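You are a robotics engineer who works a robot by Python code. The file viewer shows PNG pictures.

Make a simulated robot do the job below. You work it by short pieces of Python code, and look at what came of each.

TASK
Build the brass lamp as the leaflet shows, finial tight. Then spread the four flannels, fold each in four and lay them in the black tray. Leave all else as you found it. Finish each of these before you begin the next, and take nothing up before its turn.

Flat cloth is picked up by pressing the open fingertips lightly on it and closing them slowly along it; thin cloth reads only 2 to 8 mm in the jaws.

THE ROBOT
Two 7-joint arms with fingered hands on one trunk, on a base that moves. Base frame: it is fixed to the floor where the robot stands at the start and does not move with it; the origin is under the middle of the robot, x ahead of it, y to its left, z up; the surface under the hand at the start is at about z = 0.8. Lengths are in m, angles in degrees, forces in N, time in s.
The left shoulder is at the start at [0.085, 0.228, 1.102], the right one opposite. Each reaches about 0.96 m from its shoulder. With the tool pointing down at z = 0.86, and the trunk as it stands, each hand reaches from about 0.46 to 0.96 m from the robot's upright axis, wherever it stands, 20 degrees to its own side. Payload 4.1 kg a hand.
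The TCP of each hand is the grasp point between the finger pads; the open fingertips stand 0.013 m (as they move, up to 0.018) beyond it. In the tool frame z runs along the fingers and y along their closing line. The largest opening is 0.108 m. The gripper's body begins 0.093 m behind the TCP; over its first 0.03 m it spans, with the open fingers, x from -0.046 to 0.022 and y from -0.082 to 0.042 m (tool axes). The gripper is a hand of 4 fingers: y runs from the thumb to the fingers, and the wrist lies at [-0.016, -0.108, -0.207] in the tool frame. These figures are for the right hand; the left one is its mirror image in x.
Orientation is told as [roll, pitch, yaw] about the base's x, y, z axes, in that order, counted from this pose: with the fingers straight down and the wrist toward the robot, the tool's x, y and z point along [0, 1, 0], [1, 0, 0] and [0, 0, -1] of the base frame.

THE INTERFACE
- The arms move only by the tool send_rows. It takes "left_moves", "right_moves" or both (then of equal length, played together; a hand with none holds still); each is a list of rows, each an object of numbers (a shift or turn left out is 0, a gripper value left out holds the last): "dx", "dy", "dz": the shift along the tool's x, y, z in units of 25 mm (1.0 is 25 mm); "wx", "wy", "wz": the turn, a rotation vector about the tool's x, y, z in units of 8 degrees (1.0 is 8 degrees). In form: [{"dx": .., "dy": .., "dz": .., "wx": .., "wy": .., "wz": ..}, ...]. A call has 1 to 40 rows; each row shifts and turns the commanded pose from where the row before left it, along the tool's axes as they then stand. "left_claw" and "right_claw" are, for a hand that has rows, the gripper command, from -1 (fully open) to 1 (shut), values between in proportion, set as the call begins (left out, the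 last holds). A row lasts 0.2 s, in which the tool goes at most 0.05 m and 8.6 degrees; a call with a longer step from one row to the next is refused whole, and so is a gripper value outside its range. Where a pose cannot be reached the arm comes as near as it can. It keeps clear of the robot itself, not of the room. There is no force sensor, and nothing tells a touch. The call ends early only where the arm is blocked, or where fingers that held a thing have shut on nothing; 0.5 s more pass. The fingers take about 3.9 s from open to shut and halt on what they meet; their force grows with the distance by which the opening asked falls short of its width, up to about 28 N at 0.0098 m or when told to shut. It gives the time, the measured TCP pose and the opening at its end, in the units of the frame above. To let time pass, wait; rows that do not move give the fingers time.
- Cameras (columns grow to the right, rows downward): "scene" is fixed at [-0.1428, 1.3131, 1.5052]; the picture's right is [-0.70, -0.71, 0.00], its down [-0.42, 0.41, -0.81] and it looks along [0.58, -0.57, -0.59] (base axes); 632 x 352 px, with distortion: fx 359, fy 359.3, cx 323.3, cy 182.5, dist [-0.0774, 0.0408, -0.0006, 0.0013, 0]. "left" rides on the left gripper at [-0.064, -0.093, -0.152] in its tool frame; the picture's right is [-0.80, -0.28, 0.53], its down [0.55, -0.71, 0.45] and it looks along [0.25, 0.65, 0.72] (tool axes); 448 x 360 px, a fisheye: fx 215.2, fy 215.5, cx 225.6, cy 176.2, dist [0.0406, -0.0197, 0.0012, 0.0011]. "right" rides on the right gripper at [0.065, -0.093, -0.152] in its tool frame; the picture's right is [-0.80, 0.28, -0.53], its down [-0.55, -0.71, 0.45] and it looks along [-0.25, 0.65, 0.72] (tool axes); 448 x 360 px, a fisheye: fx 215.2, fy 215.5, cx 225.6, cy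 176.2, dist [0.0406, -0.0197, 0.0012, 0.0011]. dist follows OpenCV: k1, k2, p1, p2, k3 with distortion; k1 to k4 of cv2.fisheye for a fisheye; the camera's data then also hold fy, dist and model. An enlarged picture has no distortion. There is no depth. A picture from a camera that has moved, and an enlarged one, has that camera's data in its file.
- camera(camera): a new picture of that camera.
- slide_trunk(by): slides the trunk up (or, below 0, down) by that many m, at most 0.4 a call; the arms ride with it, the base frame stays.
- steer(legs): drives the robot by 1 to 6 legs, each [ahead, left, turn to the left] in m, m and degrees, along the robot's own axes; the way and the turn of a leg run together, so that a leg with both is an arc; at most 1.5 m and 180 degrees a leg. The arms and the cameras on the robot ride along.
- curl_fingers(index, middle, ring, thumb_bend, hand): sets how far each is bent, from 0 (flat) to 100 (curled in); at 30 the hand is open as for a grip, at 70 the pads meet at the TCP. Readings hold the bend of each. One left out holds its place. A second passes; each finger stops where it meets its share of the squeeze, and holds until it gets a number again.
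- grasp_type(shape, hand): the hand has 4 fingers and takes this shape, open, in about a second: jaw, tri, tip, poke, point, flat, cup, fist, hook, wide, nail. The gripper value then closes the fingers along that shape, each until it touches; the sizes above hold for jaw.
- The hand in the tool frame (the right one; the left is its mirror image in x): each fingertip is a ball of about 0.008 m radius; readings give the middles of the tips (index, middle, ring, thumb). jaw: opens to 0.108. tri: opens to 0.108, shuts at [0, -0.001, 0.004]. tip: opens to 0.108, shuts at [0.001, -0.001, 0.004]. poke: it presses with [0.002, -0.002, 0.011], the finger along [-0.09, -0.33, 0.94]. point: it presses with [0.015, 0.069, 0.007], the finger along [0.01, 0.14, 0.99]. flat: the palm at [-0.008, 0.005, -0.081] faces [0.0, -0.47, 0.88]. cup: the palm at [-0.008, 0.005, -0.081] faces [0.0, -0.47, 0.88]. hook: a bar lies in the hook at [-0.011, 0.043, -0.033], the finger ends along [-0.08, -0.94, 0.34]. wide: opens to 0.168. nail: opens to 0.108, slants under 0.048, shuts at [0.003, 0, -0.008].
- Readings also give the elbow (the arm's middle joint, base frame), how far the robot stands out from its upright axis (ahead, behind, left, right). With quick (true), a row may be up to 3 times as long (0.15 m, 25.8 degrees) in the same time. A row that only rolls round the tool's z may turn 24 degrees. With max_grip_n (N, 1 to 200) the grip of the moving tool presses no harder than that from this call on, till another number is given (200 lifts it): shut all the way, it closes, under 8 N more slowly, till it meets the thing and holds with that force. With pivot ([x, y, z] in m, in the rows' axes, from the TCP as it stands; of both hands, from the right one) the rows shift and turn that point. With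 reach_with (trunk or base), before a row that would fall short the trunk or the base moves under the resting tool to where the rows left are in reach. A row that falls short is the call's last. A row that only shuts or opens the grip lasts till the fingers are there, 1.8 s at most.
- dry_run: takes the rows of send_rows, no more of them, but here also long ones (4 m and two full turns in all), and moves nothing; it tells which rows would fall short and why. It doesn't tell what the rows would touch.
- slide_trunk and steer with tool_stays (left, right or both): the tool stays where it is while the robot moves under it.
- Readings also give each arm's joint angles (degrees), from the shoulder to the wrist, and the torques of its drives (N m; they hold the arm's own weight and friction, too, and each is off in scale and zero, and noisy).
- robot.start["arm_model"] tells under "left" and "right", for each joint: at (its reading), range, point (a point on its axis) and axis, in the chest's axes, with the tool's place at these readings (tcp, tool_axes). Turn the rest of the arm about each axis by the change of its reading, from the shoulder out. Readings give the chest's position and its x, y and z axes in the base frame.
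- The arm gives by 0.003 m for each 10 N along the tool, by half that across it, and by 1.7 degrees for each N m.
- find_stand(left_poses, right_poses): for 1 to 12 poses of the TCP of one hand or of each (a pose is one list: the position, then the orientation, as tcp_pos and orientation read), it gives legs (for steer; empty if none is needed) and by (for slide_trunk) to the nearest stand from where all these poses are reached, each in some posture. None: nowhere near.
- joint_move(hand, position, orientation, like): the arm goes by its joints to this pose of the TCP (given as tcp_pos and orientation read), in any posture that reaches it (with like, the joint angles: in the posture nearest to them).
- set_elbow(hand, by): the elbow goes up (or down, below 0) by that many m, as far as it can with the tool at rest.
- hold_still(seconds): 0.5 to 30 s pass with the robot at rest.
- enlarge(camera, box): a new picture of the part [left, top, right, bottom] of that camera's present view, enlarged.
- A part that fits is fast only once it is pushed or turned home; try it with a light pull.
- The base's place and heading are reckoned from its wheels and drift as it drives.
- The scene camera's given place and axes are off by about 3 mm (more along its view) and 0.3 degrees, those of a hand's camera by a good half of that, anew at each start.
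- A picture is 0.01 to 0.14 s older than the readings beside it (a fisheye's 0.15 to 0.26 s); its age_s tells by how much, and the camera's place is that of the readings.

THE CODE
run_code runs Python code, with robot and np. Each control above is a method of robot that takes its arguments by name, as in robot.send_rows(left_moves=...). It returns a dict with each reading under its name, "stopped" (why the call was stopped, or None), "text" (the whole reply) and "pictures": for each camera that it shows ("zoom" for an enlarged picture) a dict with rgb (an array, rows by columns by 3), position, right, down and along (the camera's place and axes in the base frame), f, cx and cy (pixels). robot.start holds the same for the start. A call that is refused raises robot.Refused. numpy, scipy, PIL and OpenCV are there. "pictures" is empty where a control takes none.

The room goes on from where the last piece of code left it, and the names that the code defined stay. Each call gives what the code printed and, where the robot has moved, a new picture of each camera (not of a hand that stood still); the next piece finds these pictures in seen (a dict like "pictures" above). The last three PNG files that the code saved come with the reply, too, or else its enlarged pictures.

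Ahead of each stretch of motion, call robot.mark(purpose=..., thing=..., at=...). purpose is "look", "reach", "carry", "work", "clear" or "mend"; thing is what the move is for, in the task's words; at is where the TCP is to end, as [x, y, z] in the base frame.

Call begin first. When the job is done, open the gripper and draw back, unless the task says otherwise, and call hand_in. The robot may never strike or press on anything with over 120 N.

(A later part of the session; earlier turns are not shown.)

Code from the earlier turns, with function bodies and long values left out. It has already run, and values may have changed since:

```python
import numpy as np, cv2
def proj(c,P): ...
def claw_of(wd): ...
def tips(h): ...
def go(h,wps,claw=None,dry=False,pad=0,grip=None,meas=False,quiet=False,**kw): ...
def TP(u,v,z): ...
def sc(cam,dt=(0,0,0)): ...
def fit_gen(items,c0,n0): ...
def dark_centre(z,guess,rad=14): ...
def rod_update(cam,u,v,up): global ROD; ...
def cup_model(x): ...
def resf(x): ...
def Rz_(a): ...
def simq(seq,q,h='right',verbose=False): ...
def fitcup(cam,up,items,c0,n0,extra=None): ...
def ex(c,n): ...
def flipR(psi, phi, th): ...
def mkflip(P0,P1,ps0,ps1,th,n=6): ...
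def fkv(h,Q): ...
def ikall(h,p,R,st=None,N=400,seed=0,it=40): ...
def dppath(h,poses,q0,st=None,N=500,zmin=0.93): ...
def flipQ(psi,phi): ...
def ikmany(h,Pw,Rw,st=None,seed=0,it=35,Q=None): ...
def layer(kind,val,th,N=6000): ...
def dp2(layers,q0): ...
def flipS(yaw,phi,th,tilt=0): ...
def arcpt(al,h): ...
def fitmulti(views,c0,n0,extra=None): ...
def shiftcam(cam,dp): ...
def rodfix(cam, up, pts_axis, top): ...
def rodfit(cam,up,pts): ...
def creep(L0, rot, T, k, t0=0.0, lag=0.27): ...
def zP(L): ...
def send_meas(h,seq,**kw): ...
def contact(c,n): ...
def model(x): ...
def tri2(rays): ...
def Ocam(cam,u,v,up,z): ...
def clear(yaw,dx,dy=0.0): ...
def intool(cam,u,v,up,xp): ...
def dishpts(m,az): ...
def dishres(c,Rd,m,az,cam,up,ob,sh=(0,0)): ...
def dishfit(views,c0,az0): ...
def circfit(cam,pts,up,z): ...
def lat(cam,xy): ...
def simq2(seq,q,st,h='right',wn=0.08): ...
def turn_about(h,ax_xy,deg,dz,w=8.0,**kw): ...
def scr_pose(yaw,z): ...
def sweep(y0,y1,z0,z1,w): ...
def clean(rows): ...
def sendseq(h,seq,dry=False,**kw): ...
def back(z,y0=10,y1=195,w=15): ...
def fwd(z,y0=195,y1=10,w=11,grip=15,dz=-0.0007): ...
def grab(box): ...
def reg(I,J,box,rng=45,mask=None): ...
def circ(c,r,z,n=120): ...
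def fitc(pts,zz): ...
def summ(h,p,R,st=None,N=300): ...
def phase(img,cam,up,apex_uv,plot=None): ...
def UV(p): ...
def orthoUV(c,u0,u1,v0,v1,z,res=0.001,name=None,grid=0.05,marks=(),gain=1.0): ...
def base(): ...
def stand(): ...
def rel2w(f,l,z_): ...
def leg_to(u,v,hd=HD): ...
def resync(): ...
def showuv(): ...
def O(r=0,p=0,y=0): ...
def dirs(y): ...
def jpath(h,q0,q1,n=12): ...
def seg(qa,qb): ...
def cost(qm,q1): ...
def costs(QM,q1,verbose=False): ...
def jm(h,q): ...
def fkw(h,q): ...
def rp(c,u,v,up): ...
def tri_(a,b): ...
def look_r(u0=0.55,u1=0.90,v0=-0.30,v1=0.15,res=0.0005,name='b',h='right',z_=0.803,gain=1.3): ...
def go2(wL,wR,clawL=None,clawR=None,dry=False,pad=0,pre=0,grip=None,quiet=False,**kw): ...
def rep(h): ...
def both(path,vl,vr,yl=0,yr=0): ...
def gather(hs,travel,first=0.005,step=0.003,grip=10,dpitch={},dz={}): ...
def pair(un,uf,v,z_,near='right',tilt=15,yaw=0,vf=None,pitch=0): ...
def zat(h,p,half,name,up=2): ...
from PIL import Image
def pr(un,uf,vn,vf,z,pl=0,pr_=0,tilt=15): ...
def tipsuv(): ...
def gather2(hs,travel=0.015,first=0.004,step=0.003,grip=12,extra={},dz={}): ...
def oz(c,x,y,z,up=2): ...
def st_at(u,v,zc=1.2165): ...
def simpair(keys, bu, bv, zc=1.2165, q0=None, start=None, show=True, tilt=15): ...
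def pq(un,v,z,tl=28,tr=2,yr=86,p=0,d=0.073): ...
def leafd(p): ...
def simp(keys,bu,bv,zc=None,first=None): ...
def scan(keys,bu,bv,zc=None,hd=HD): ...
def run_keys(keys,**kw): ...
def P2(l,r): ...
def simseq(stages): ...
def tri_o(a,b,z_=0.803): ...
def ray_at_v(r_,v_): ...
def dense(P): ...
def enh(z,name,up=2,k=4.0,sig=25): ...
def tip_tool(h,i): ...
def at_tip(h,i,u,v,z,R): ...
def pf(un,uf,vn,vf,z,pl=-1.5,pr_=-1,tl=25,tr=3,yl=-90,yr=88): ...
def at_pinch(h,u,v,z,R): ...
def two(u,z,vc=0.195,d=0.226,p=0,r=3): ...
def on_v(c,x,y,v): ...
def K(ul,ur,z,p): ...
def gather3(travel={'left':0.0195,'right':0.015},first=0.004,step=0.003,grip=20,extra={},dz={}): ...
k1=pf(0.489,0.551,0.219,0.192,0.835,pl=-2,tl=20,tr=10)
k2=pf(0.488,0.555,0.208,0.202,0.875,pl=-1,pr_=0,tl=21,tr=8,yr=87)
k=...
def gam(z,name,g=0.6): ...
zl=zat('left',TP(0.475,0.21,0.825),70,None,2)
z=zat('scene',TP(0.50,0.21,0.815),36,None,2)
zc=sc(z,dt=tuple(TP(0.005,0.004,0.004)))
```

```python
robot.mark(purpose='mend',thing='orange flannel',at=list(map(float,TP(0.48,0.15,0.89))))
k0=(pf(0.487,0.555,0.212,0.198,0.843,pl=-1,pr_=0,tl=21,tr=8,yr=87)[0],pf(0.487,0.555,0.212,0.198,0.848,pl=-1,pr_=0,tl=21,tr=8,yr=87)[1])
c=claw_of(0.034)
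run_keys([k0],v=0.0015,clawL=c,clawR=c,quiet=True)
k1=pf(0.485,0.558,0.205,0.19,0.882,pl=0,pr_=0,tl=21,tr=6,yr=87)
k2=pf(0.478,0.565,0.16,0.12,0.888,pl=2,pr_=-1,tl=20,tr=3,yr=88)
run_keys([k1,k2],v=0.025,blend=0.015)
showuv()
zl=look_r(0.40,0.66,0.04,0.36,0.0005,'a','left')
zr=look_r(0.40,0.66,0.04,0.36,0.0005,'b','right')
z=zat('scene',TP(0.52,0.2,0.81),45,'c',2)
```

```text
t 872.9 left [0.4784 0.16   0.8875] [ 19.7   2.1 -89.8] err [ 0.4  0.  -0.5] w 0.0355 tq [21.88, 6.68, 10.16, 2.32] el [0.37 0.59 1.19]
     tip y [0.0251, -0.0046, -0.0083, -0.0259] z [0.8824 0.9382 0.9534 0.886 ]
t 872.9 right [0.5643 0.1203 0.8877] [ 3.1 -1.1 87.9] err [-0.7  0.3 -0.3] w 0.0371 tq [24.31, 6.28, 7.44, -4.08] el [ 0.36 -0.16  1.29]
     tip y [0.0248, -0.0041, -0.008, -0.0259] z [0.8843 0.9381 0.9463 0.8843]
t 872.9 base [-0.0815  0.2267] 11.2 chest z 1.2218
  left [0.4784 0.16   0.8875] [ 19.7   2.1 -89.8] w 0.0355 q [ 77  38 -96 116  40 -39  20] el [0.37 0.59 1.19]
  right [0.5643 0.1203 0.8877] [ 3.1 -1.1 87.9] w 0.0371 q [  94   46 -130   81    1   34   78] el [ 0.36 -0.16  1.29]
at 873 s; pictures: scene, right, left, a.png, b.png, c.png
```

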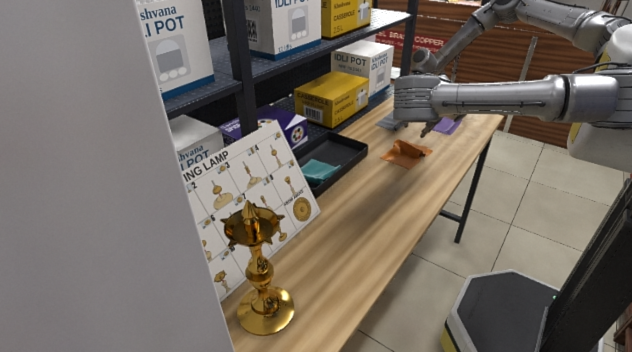

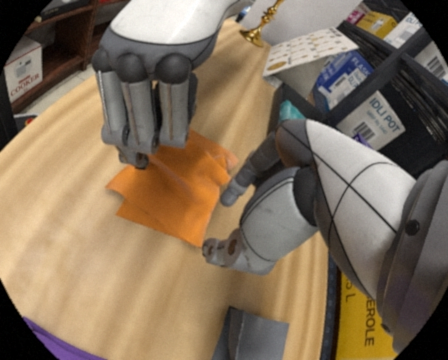

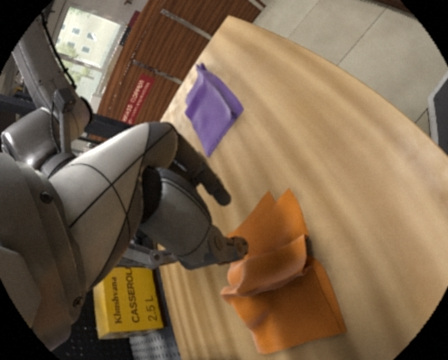

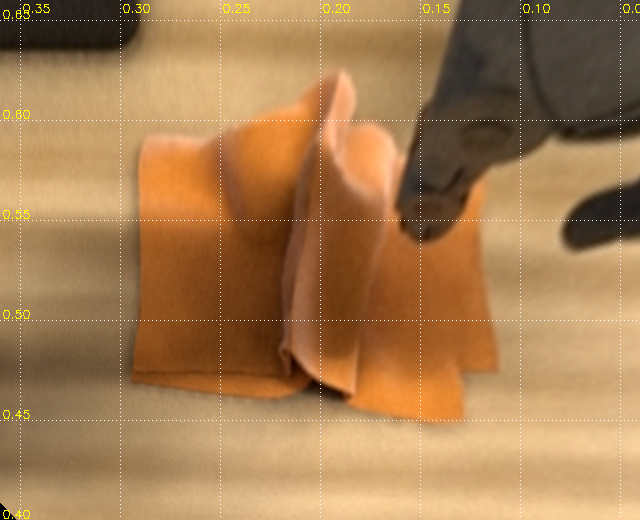

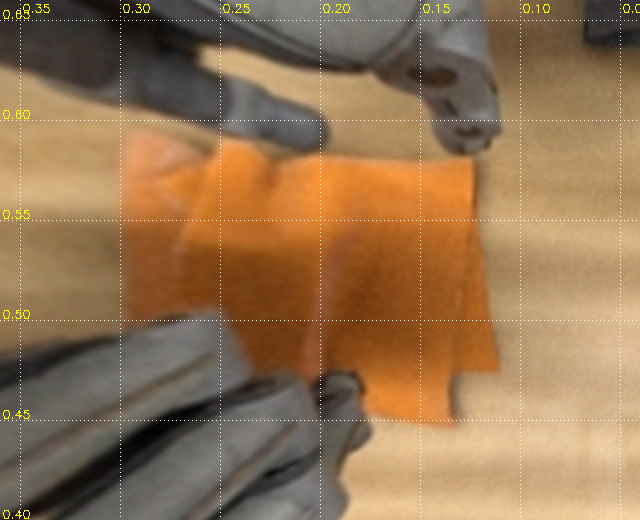

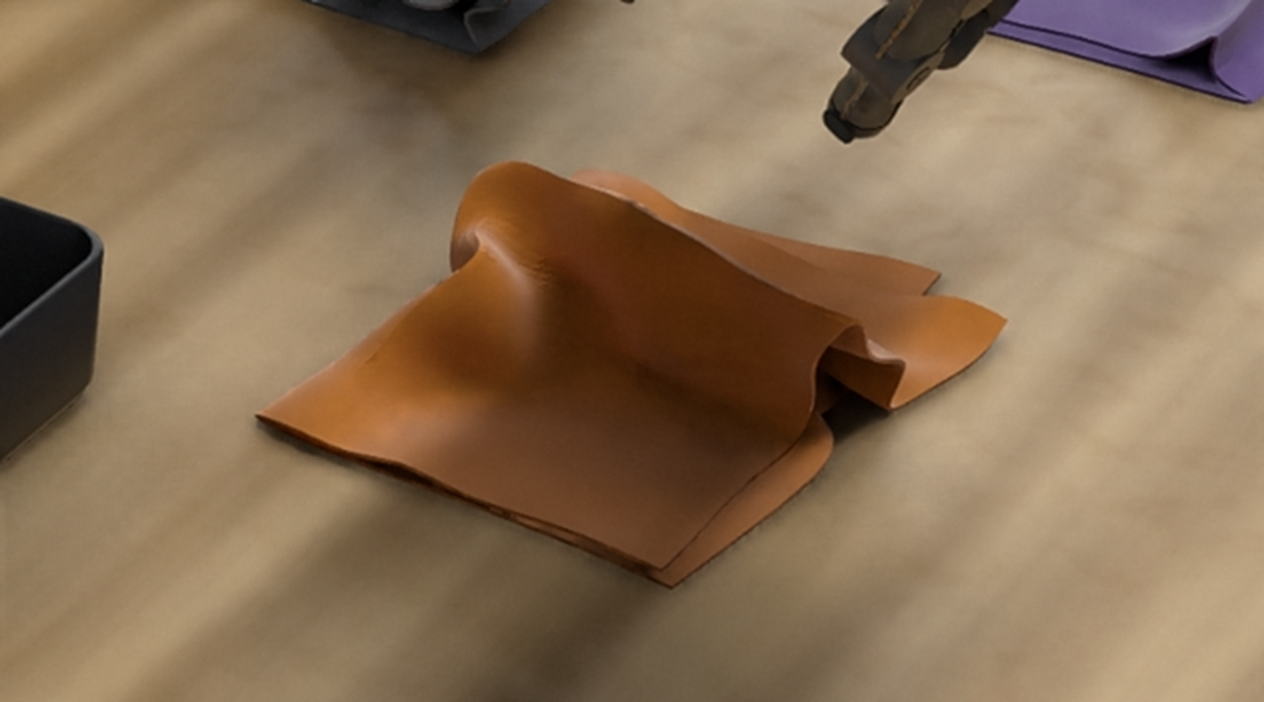

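```python
k1=pf(0.475,0.570,0.26,0.225,0.892,pl=0,pr_=-1,tl=22,tr=2,yr=88)
k2=((TP(0.46,0.31,0.885),O(25,0,-90)),(TP(0.576,0.272,0.826),O(0,-1,88)))
if run_keys([k1,k2],v=0.03,blend=0.02,dry=True):
    robot.mark(purpose='reach',thing='orange flannel',at=list(map(float,k2[1][0])))
    run_keys([k1,k2],v=0.03,blend=0.02,clawR=claw_of(0.031))
    showuv(); tipsuv()
    zl=look_r(0.44,0.64,0.16,0.36,0.0003,'a','left')
    zr=zat('right',TP(0.57,0.28,0.81),60,'b',2)
    z=zat('scene',TP(0.54,0.27,0.82),36,'c',2)
```

```text
8 rows: every row is in reach
t 875.6 left [0.4605 0.3103 0.8853] [ 25.    0.1 -89.8] err [0.5 0.3 0.3] w 0.0355 tq [18.19, 8.22, 9.11, 3.59] el [0.29 0.73 1.19]
     tip y [0.0251, -0.0046, -0.0083, -0.0259] z [0.8812 0.9349 0.9512 0.8832]
t 875.6 right [0.5756 0.2727 0.8261] [ 0.1 -1.1 87.7] err [-0.4  0.7  0.1] w 0.0325 tq [24.93, 6.56, 6.98, -4.26] el [ 0.4  -0.04  1.23]
     tip y [0.0226, -0.0036, -0.008, -0.0238] z [0.8223 0.8773 0.8862 0.8225]
t 875.6 base [-0.0815  0.2267] 11.2 chest z 1.2207
  left [0.4605 0.3103 0.8853] [ 25.    0.1 -89.8] w 0.0355 q [ 68  60 -96 128  27 -32  15] el [0.29 0.73 1.19]
  right [0.5756 0.2727 0.8261] [ 0.1 -1.1 87.7] w 0.0325 q [  90   26 -127   70    4   25   82] el [ 0.4  -0.04  1.23]
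left index [0.4618 0.2852 0.8812] thumb [0.4634 0.3362 0.8832]
right index [0.5769 0.2953 0.8223] thumb [0.5762 0.2489 0.8225]
at 876 s; pictures: scene, right, left, a.png, b.png, c.png
```

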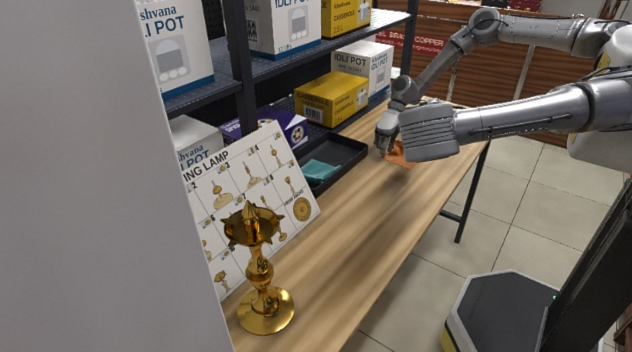

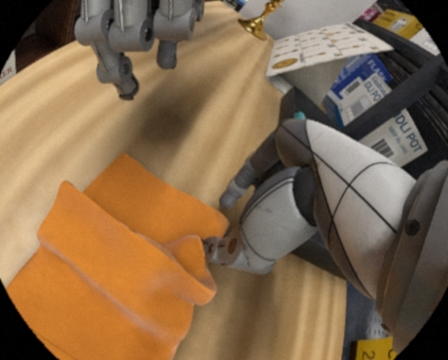

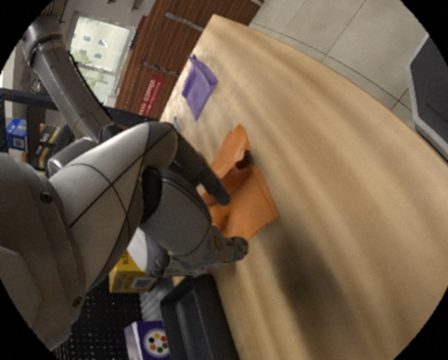

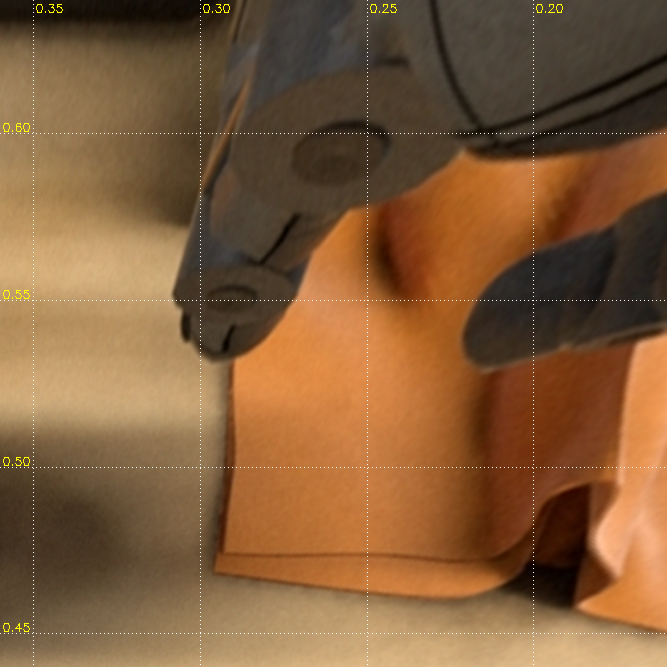

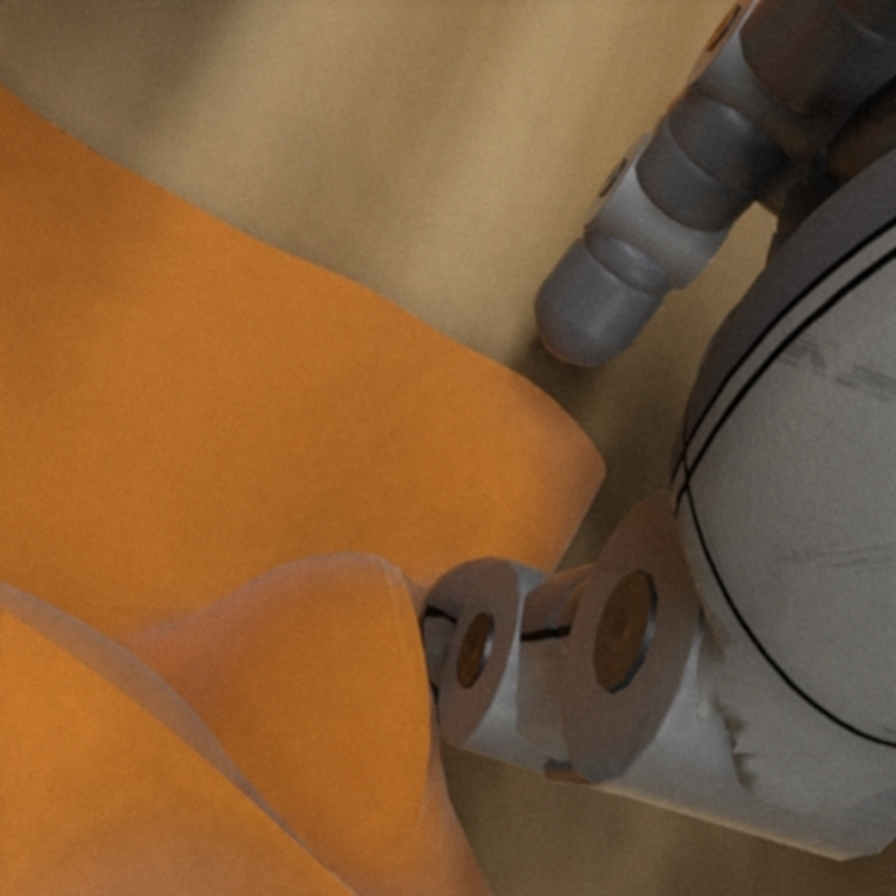

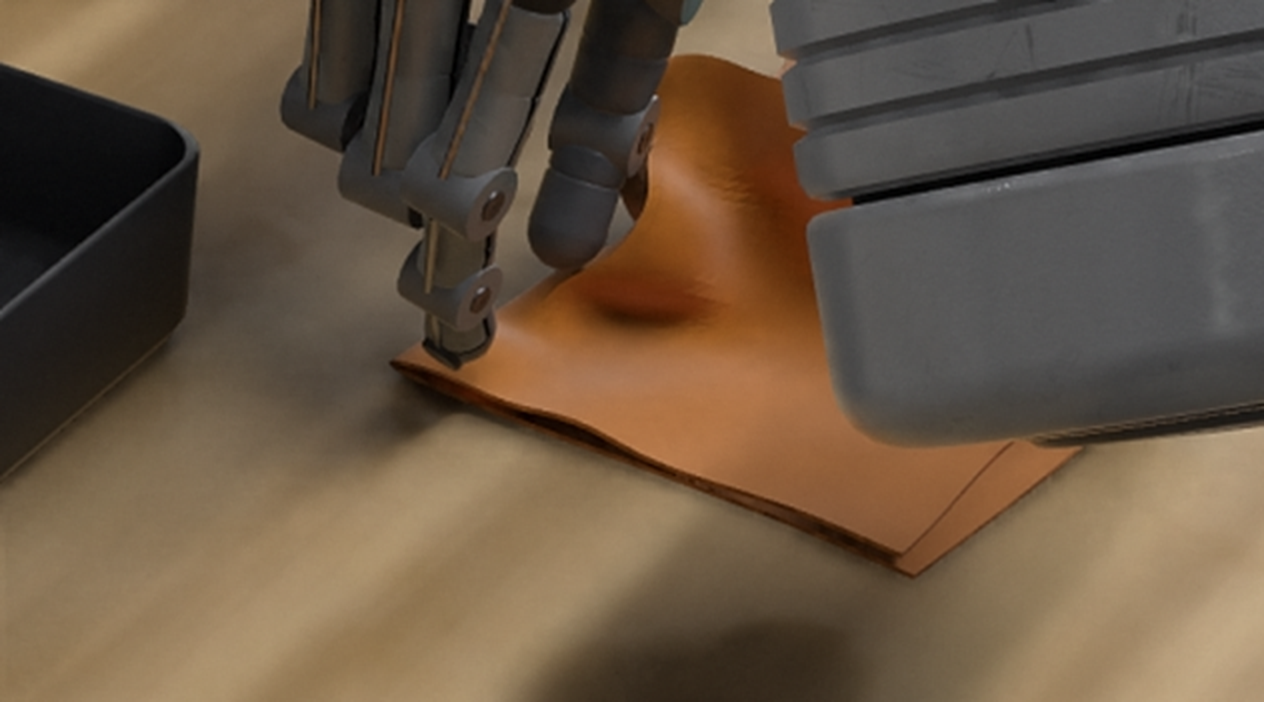

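```python
for x,y in [(605,470),(555,565),(520,378),(350,280)]: print(oz(zr,x,y,0.805),oz(zr,x,y,0.809))
zc=sc(z,dt=tuple(TP(0.005,0.004,0.004)))
print(tri_(rp(zr,605,470,2),rp(zc,391,364,2)))
```

```text
[0.5948 0.2868 0.805 ] [0.5927 0.2843 0.809 ]
[0.591  0.2695 0.805 ] [0.589  0.2674 0.809 ]
[0.5774 0.2933 0.805 ] [0.5758 0.2906 0.809 ]
[0.5481 0.2932 0.805 ] [0.5472 0.2906 0.809 ]
(array([0.5937, 0.284 , 0.8103]), np.float64(1.4))
at 876 s; pictures: none, as the robot has not moved
```

```python
go('right',[(TP(0.579,0.2715,0.8105),O(0,0.8,88))],v=0.008,quiet=True); tipsuv()
robot.mark(purpose='work',thing='orange flannel',at=list(map(float,TP(0.579,0.258,0.811))))
gather3(travel={'right':0.0135},grip=18)
tipsuv()
zr=zat('right',TP(0.575,0.265,0.812),50,'b',2)
z=zat('scene',TP(0.54,0.27,0.82),36,'c',2)
```

```text
err mm [-0.5  1.1  3.2] deg [ 0.28  0.14 -0.4 ] torq [22.38, 5.94, 5.0, -4.29, 0.16, 0.09, 0.02]
left index [0.4614 0.2852 0.8814] thumb [0.463  0.3362 0.8834]
right index [0.58   0.2952 0.8093] thumb [0.5792 0.2488 0.8108]
t 878.2 right [0.5788 0.2587 0.8123] [ 0.   0.5 87.7] err [0.2 0.7 1.8] w 0.0137 tq [23.52, 5.43, 5.21, -4.23] el [ 0.4  -0.04  1.22]
     tip y [0.0073, -0.0025, -0.0042, -0.0087] z [0.8115 0.8771 0.8824 0.8124]
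left index [0.4616 0.2854 0.8813] thumb [0.4632 0.3364 0.8833]
right index [0.5769 0.2661 0.8115] thumb [0.5775 0.2501 0.8124]
at 878 s; pictures: scene, right, b.png, c.png
```

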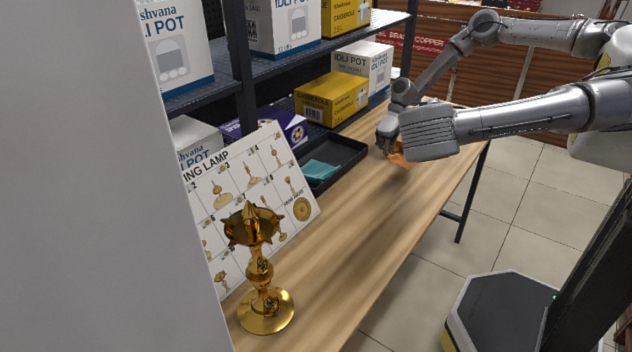

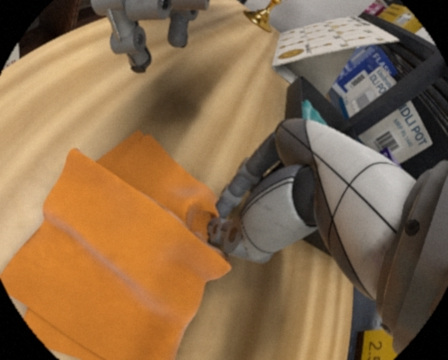

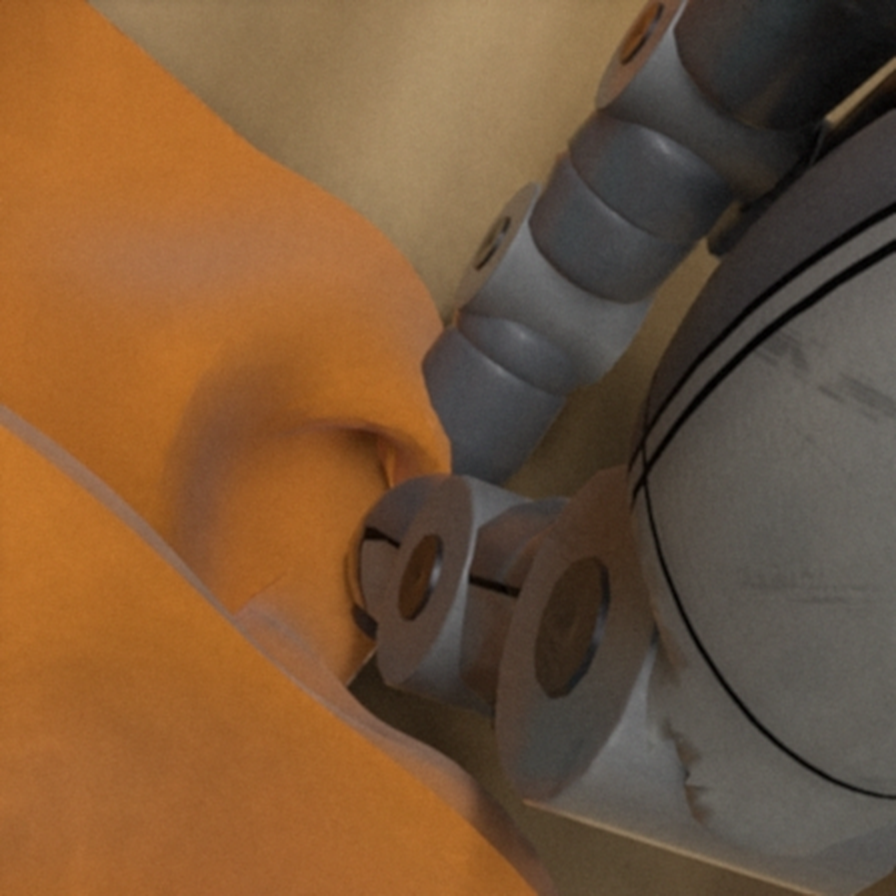

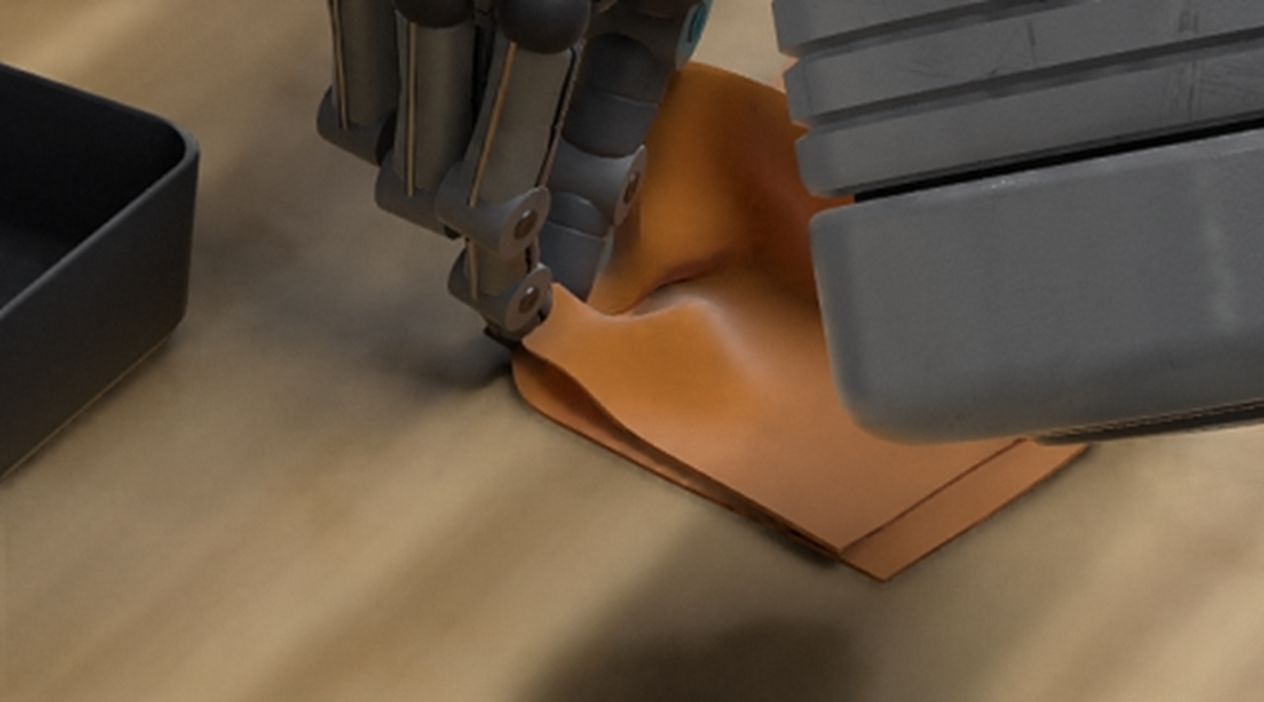

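```python
kR=[(TP(0.578,0.262,0.85),O(0,0,88)),(TP(0.566,0.262,0.912),O(-3,0,88))]
kL=[(TP(0.46,0.305,0.885),O(27,0,-90)),(TP(0.45,0.30,0.885),O(30,0,-90))]
robot.mark(purpose='work',thing='orange flannel',at=list(map(float,kR[-1][0])))
go2(kL,kR,v=0.018,blend=0.012)
tipsuv()
zl=zat('left',TP(0.51,0.26,0.85),70,'a',2)
zr=zat('right',TP(0.52,0.25,0.85),100,'b',2)
z=zat('scene',TP(0.53,0.26,0.85),40,'c',2); zc=sc(z,dt=tuple(TP(0.005,0.004,0.004)))
```

```text
t 880.1 left [0.4505 0.3002 0.8855] [ 30.1  -0.1 -89.8] err [0.5 0.2 0.5] w 0.0355 tq [16.91, 8.71, 8.9, 4.08] el [0.28 0.73 1.16]
     tip y [0.0251, -0.0046, -0.0083, -0.0259] z [0.8816 0.9337 0.951  0.8836]
t 880.1 right [0.5659 0.2624 0.9125] [-2.8 -0.1 87.7] err [-0.1  0.4  0.5] w 0.0069 tq [24.35, 6.22, 7.8, -5.39] el [ 0.39 -0.07  1.31]
     tip y [0.0069, -0.0025, -0.0042, -0.005] z [0.91   0.9776 0.9838 0.9116]
left index [0.4522 0.2751 0.8816] thumb [0.4536 0.3261 0.8836]
right index [0.5583 0.2696 0.91  ] thumb [0.5645 0.2575 0.9116]
at 881 s; pictures: scene, right, left, a.png, b.png, c.png
```

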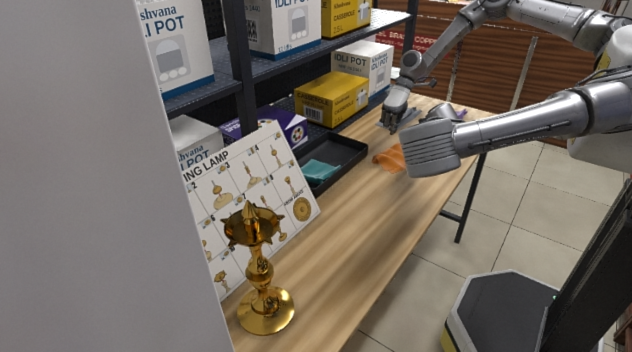

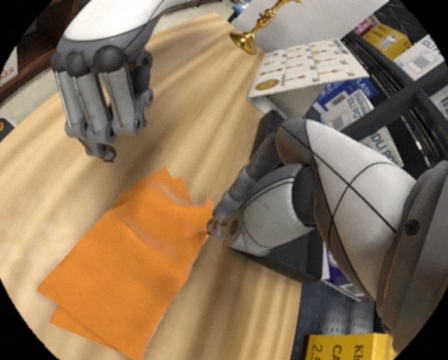

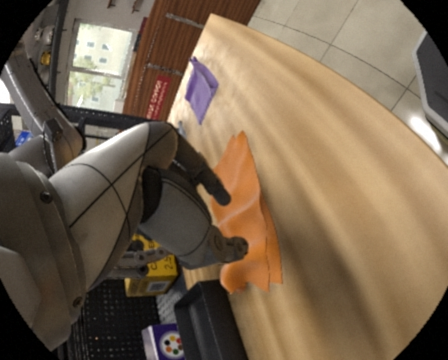

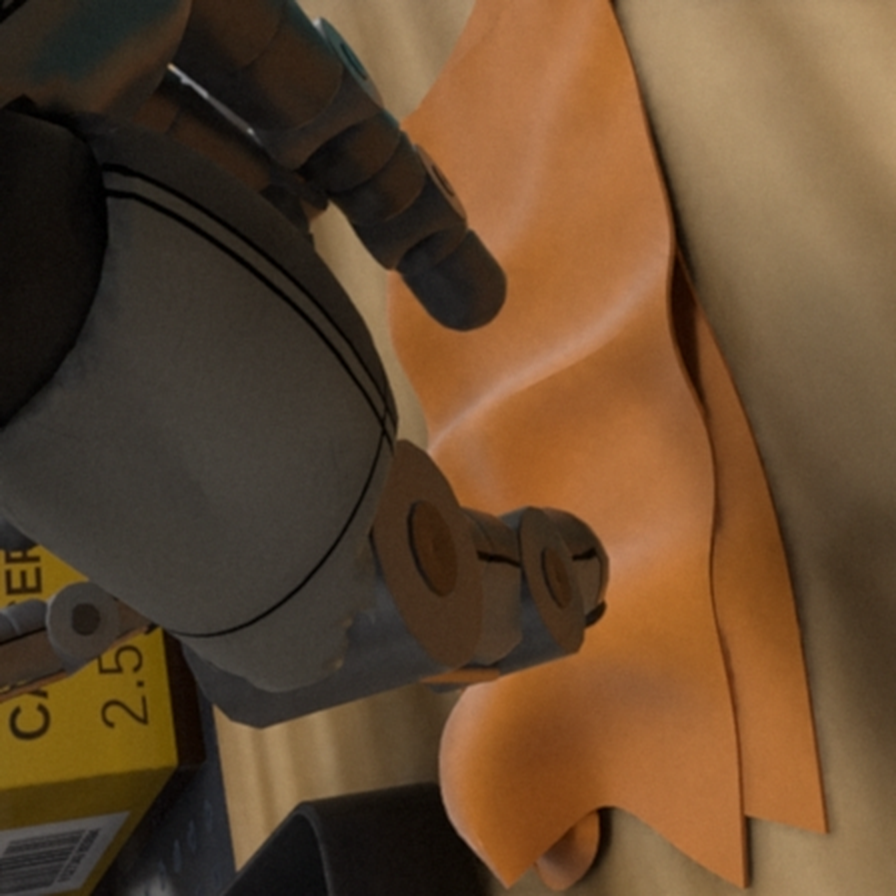

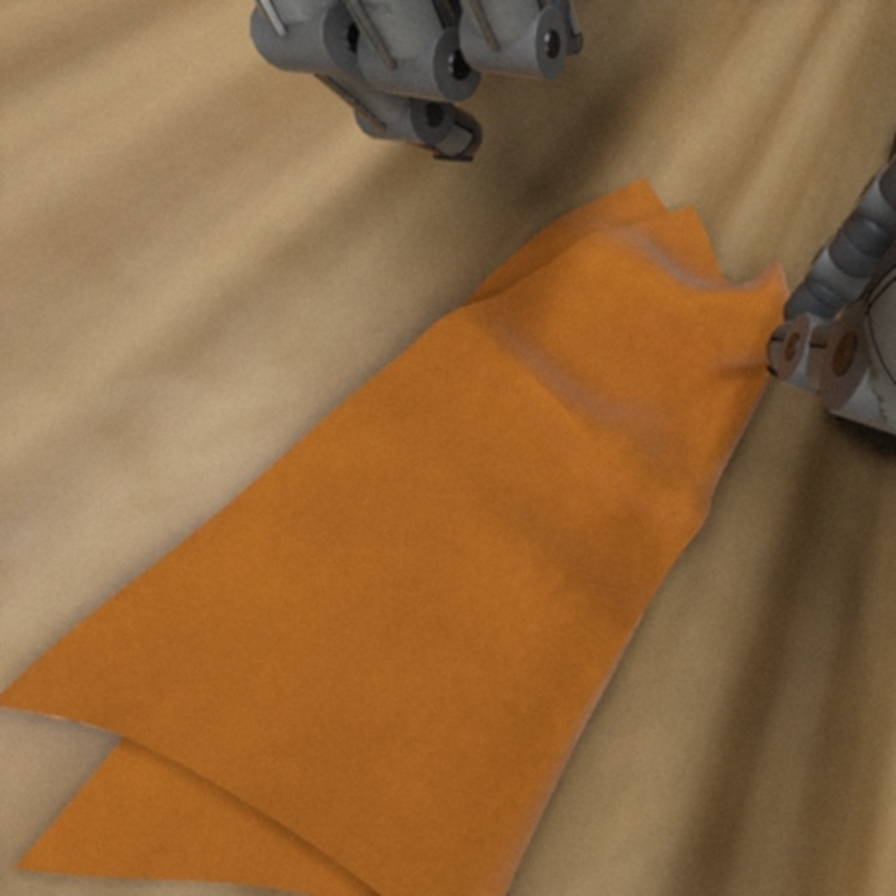

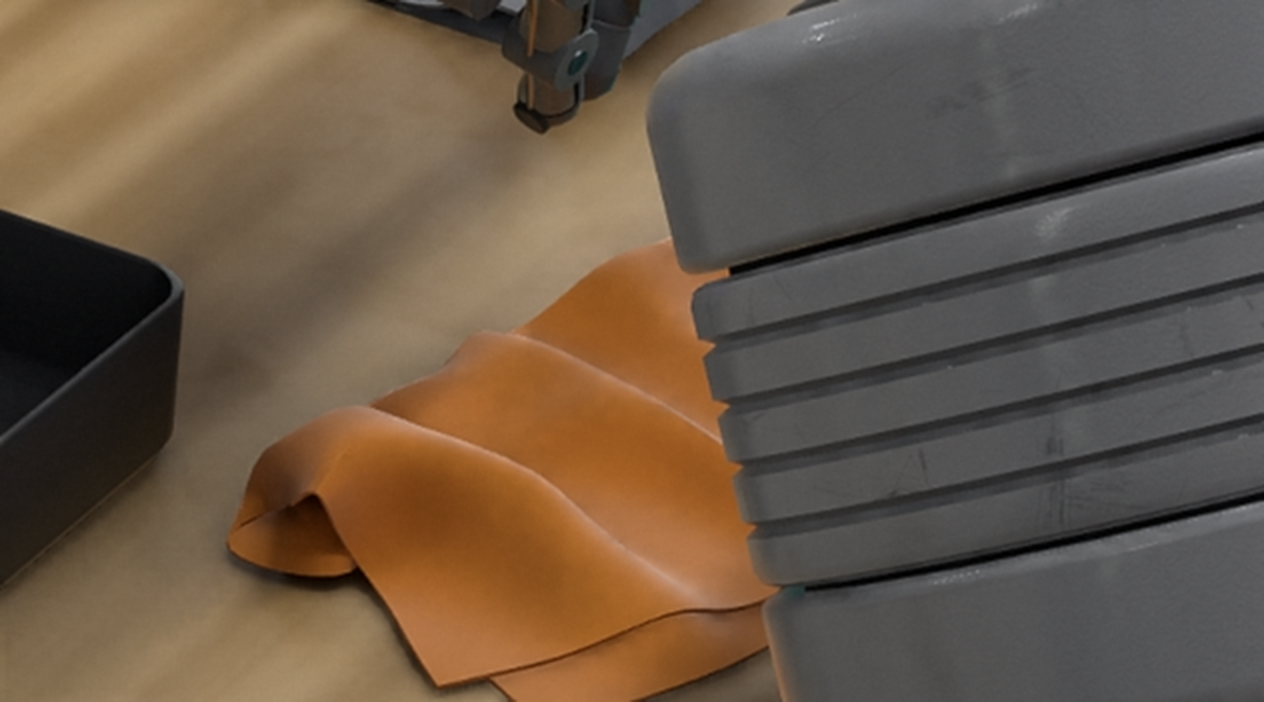

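```python
zl=look_r(0.40,0.66,0.04,0.38,0.0005,'a','left')
zr=look_r(0.40,0.66,0.04,0.38,0.0005,'b','right')
z=zat('scene',TP(0.55,0.26,0.81),40,'c',2); zc=sc(z,dt=tuple(TP(0.005,0.004,0.004)))
```

```text
at 881 s; pictures: a.png, b.png, c.png
```

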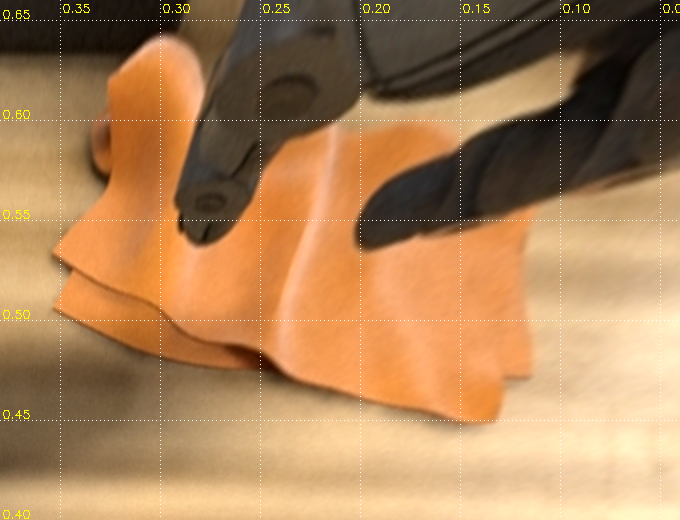

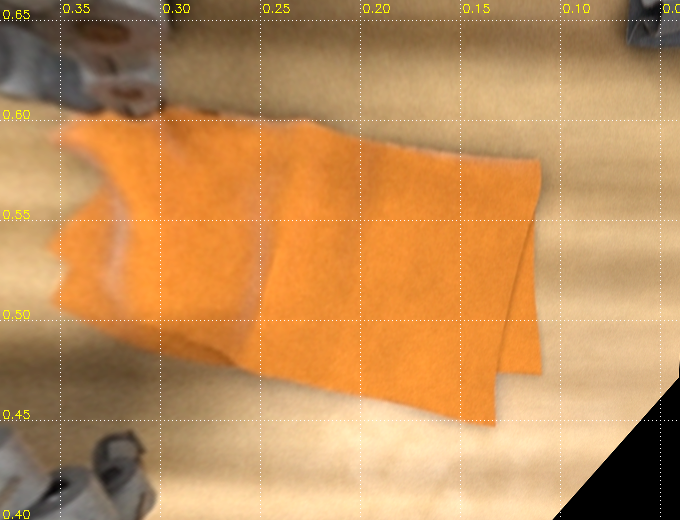

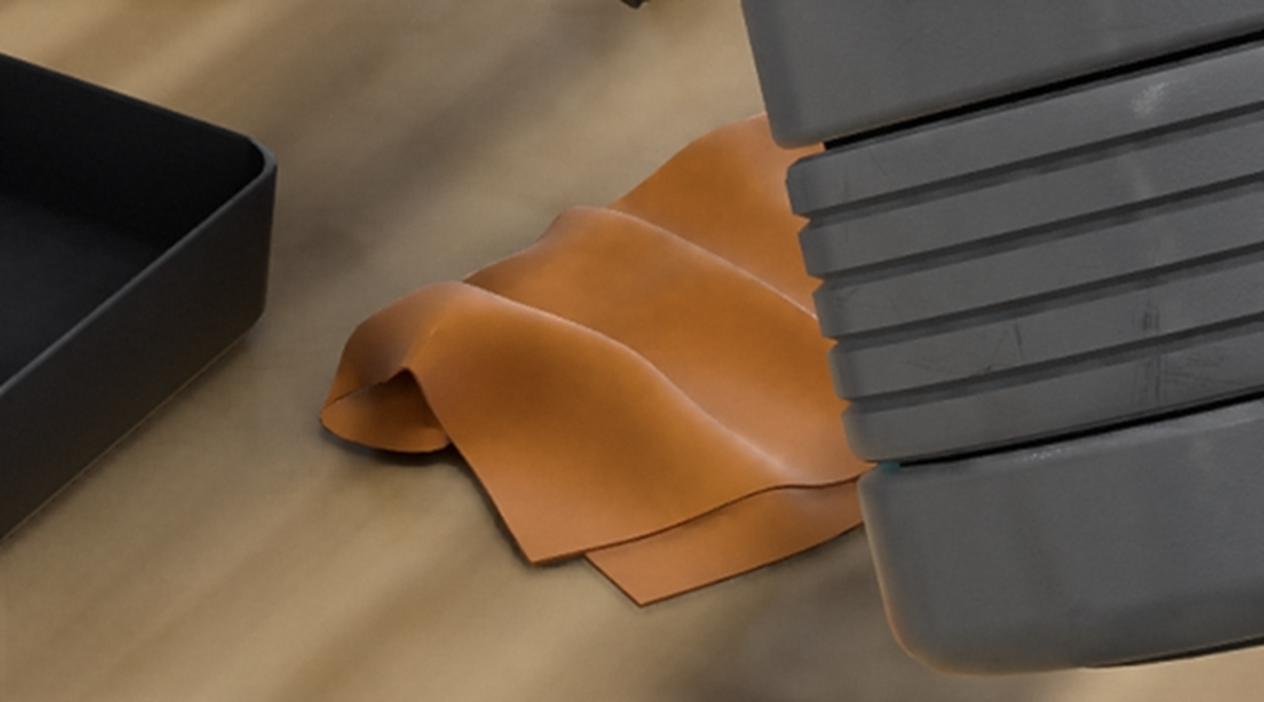

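```python
kR=[(TP(0.568,0.238,0.87),O(2,-1,85)),(TP(0.570,0.231,0.8112),O(4,-1,84))]
kL=[(TP(0.455,0.26,0.885),O(28,0,-93)),(TP(0.46,0.24,0.88),O(28,0,-96))]
robot.mark(purpose='reach',thing='orange flannel',at=list(map(float,kR[-1][0])))
go2(kL,kR,v=0.012,blend=0.01,clawR=claw_of(0.036),clawL=claw_of(0.045))
tipsuv()
zr=look_r(0.40,0.66,0.04,0.38,0.0005,'b','right')
z=zat('scene',TP(0.55,0.26,0.81),40,'c',2)
```

```text
t 883.4 left [0.4601 0.2398 0.8806] [ 27.8   0.  -95.9] err [ 0.1 -0.2  0.6] w 0.0439 tq [18.89, 7.49, 9.32, 3.59] el [0.32 0.68 1.17]
     tip y [0.03, -0.0046, -0.0083, -0.0303] z [0.8775 0.9295 0.9463 0.879 ]
t 883.4 right [0.5702 0.2311 0.8144] [ 3.8 -0.9 83.8] err [0.2 0.1 3.2] w 0.0391 tq [21.72, 4.52, 5.15, -3.54] el [ 0.39 -0.07  1.23]
     tip y [0.0245, -0.0042, -0.0069, -0.0273] z [0.8107 0.8647 0.8717 0.8108]
left index [0.4593 0.2097 0.8775] thumb [0.467  0.2696 0.879 ]
right index [0.5712 0.2556 0.8107] thumb [0.5686 0.2038 0.8108]
at 883 s; pictures: scene, right, left, b.png, c.png
```

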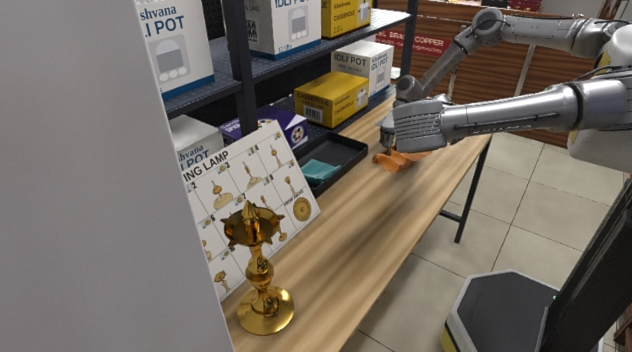

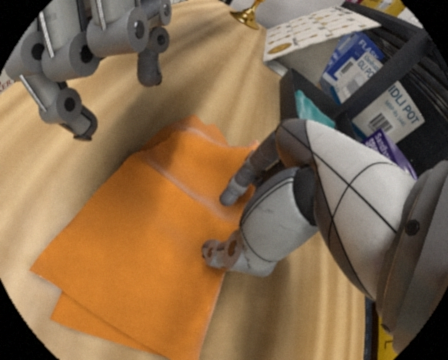

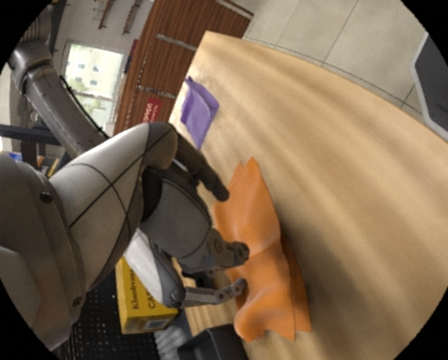

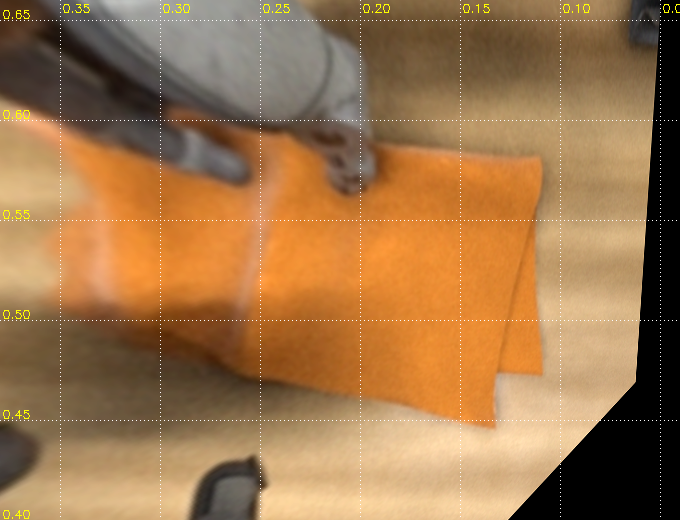

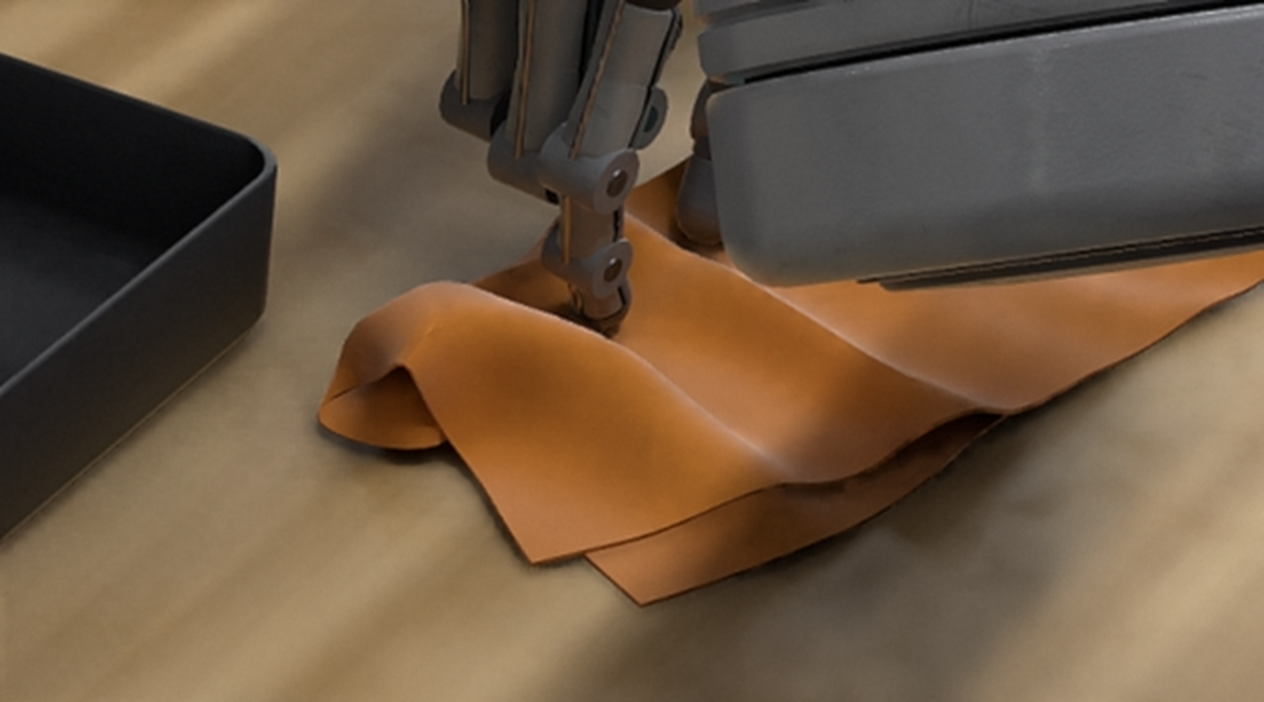

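```python
robot.mark(purpose='work',thing='orange flannel',at=list(map(float,TP(0.56,0.232,0.88))))
gather3(travel={'right':0.016},grip=14,extra={'right':[0.003,0,0]})
go('right',[(TP(0.570,0.226,0.835),O(3,-1,85)),(TP(0.560,0.232,0.878),O(-2,0,85))],v=0.012,blend=0.01,quiet=True); rep('right')
tipsuv()
zl=zat('left',TP(0.50,0.235,0.83),80,None,2); gam(zl,'a')
zr=look_r(0.40,0.66,0.04,0.38,0.0005,'b','right')
z=zat('scene',TP(0.53,0.24,0.83),44,'c',2); zc=sc(z,dt=tuple(TP(0.005,0.004,0.004)))
```

```text
t 885.0 right [0.5717 0.2151 0.8131] [ 3.9 -1.1 83.9] err [ 0.4 -0.   1.9] w 0.0144 tq [23.7, 6.21, 5.86, -4.36] el [ 0.39 -0.09  1.22]
     tip y [0.0087, -0.003, -0.0051, -0.0084] z [0.8119 0.8759 0.8819 0.8121]
err mm [ 0.1 -0.1  0.8] deg [ 0.17  0.32 -0.2 ] torq [23.56, 5.77, 7.99, -4.62, 0.56, 0.3, 0.1]
t 886.9 right [0.5601 0.2319 0.8788] [-1.7 -0.2 84.8] err [ 0.1 -0.1  0.8] w 0.0082 tq [23.56, 5.77, 7.99, -4.62] el [ 0.39 -0.09  1.29]
     tip y [0.009, -0.003, -0.0051, -0.0082] z [0.8757 0.9426 0.9506 0.8761]
left index [0.4597 0.2098 0.8772] thumb [0.4674 0.2696 0.8787]
right index [0.56   0.2409 0.8757] thumb [0.5582 0.2238 0.8761]
at 887 s; pictures: scene, right, a.png, b.png, c.png
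```

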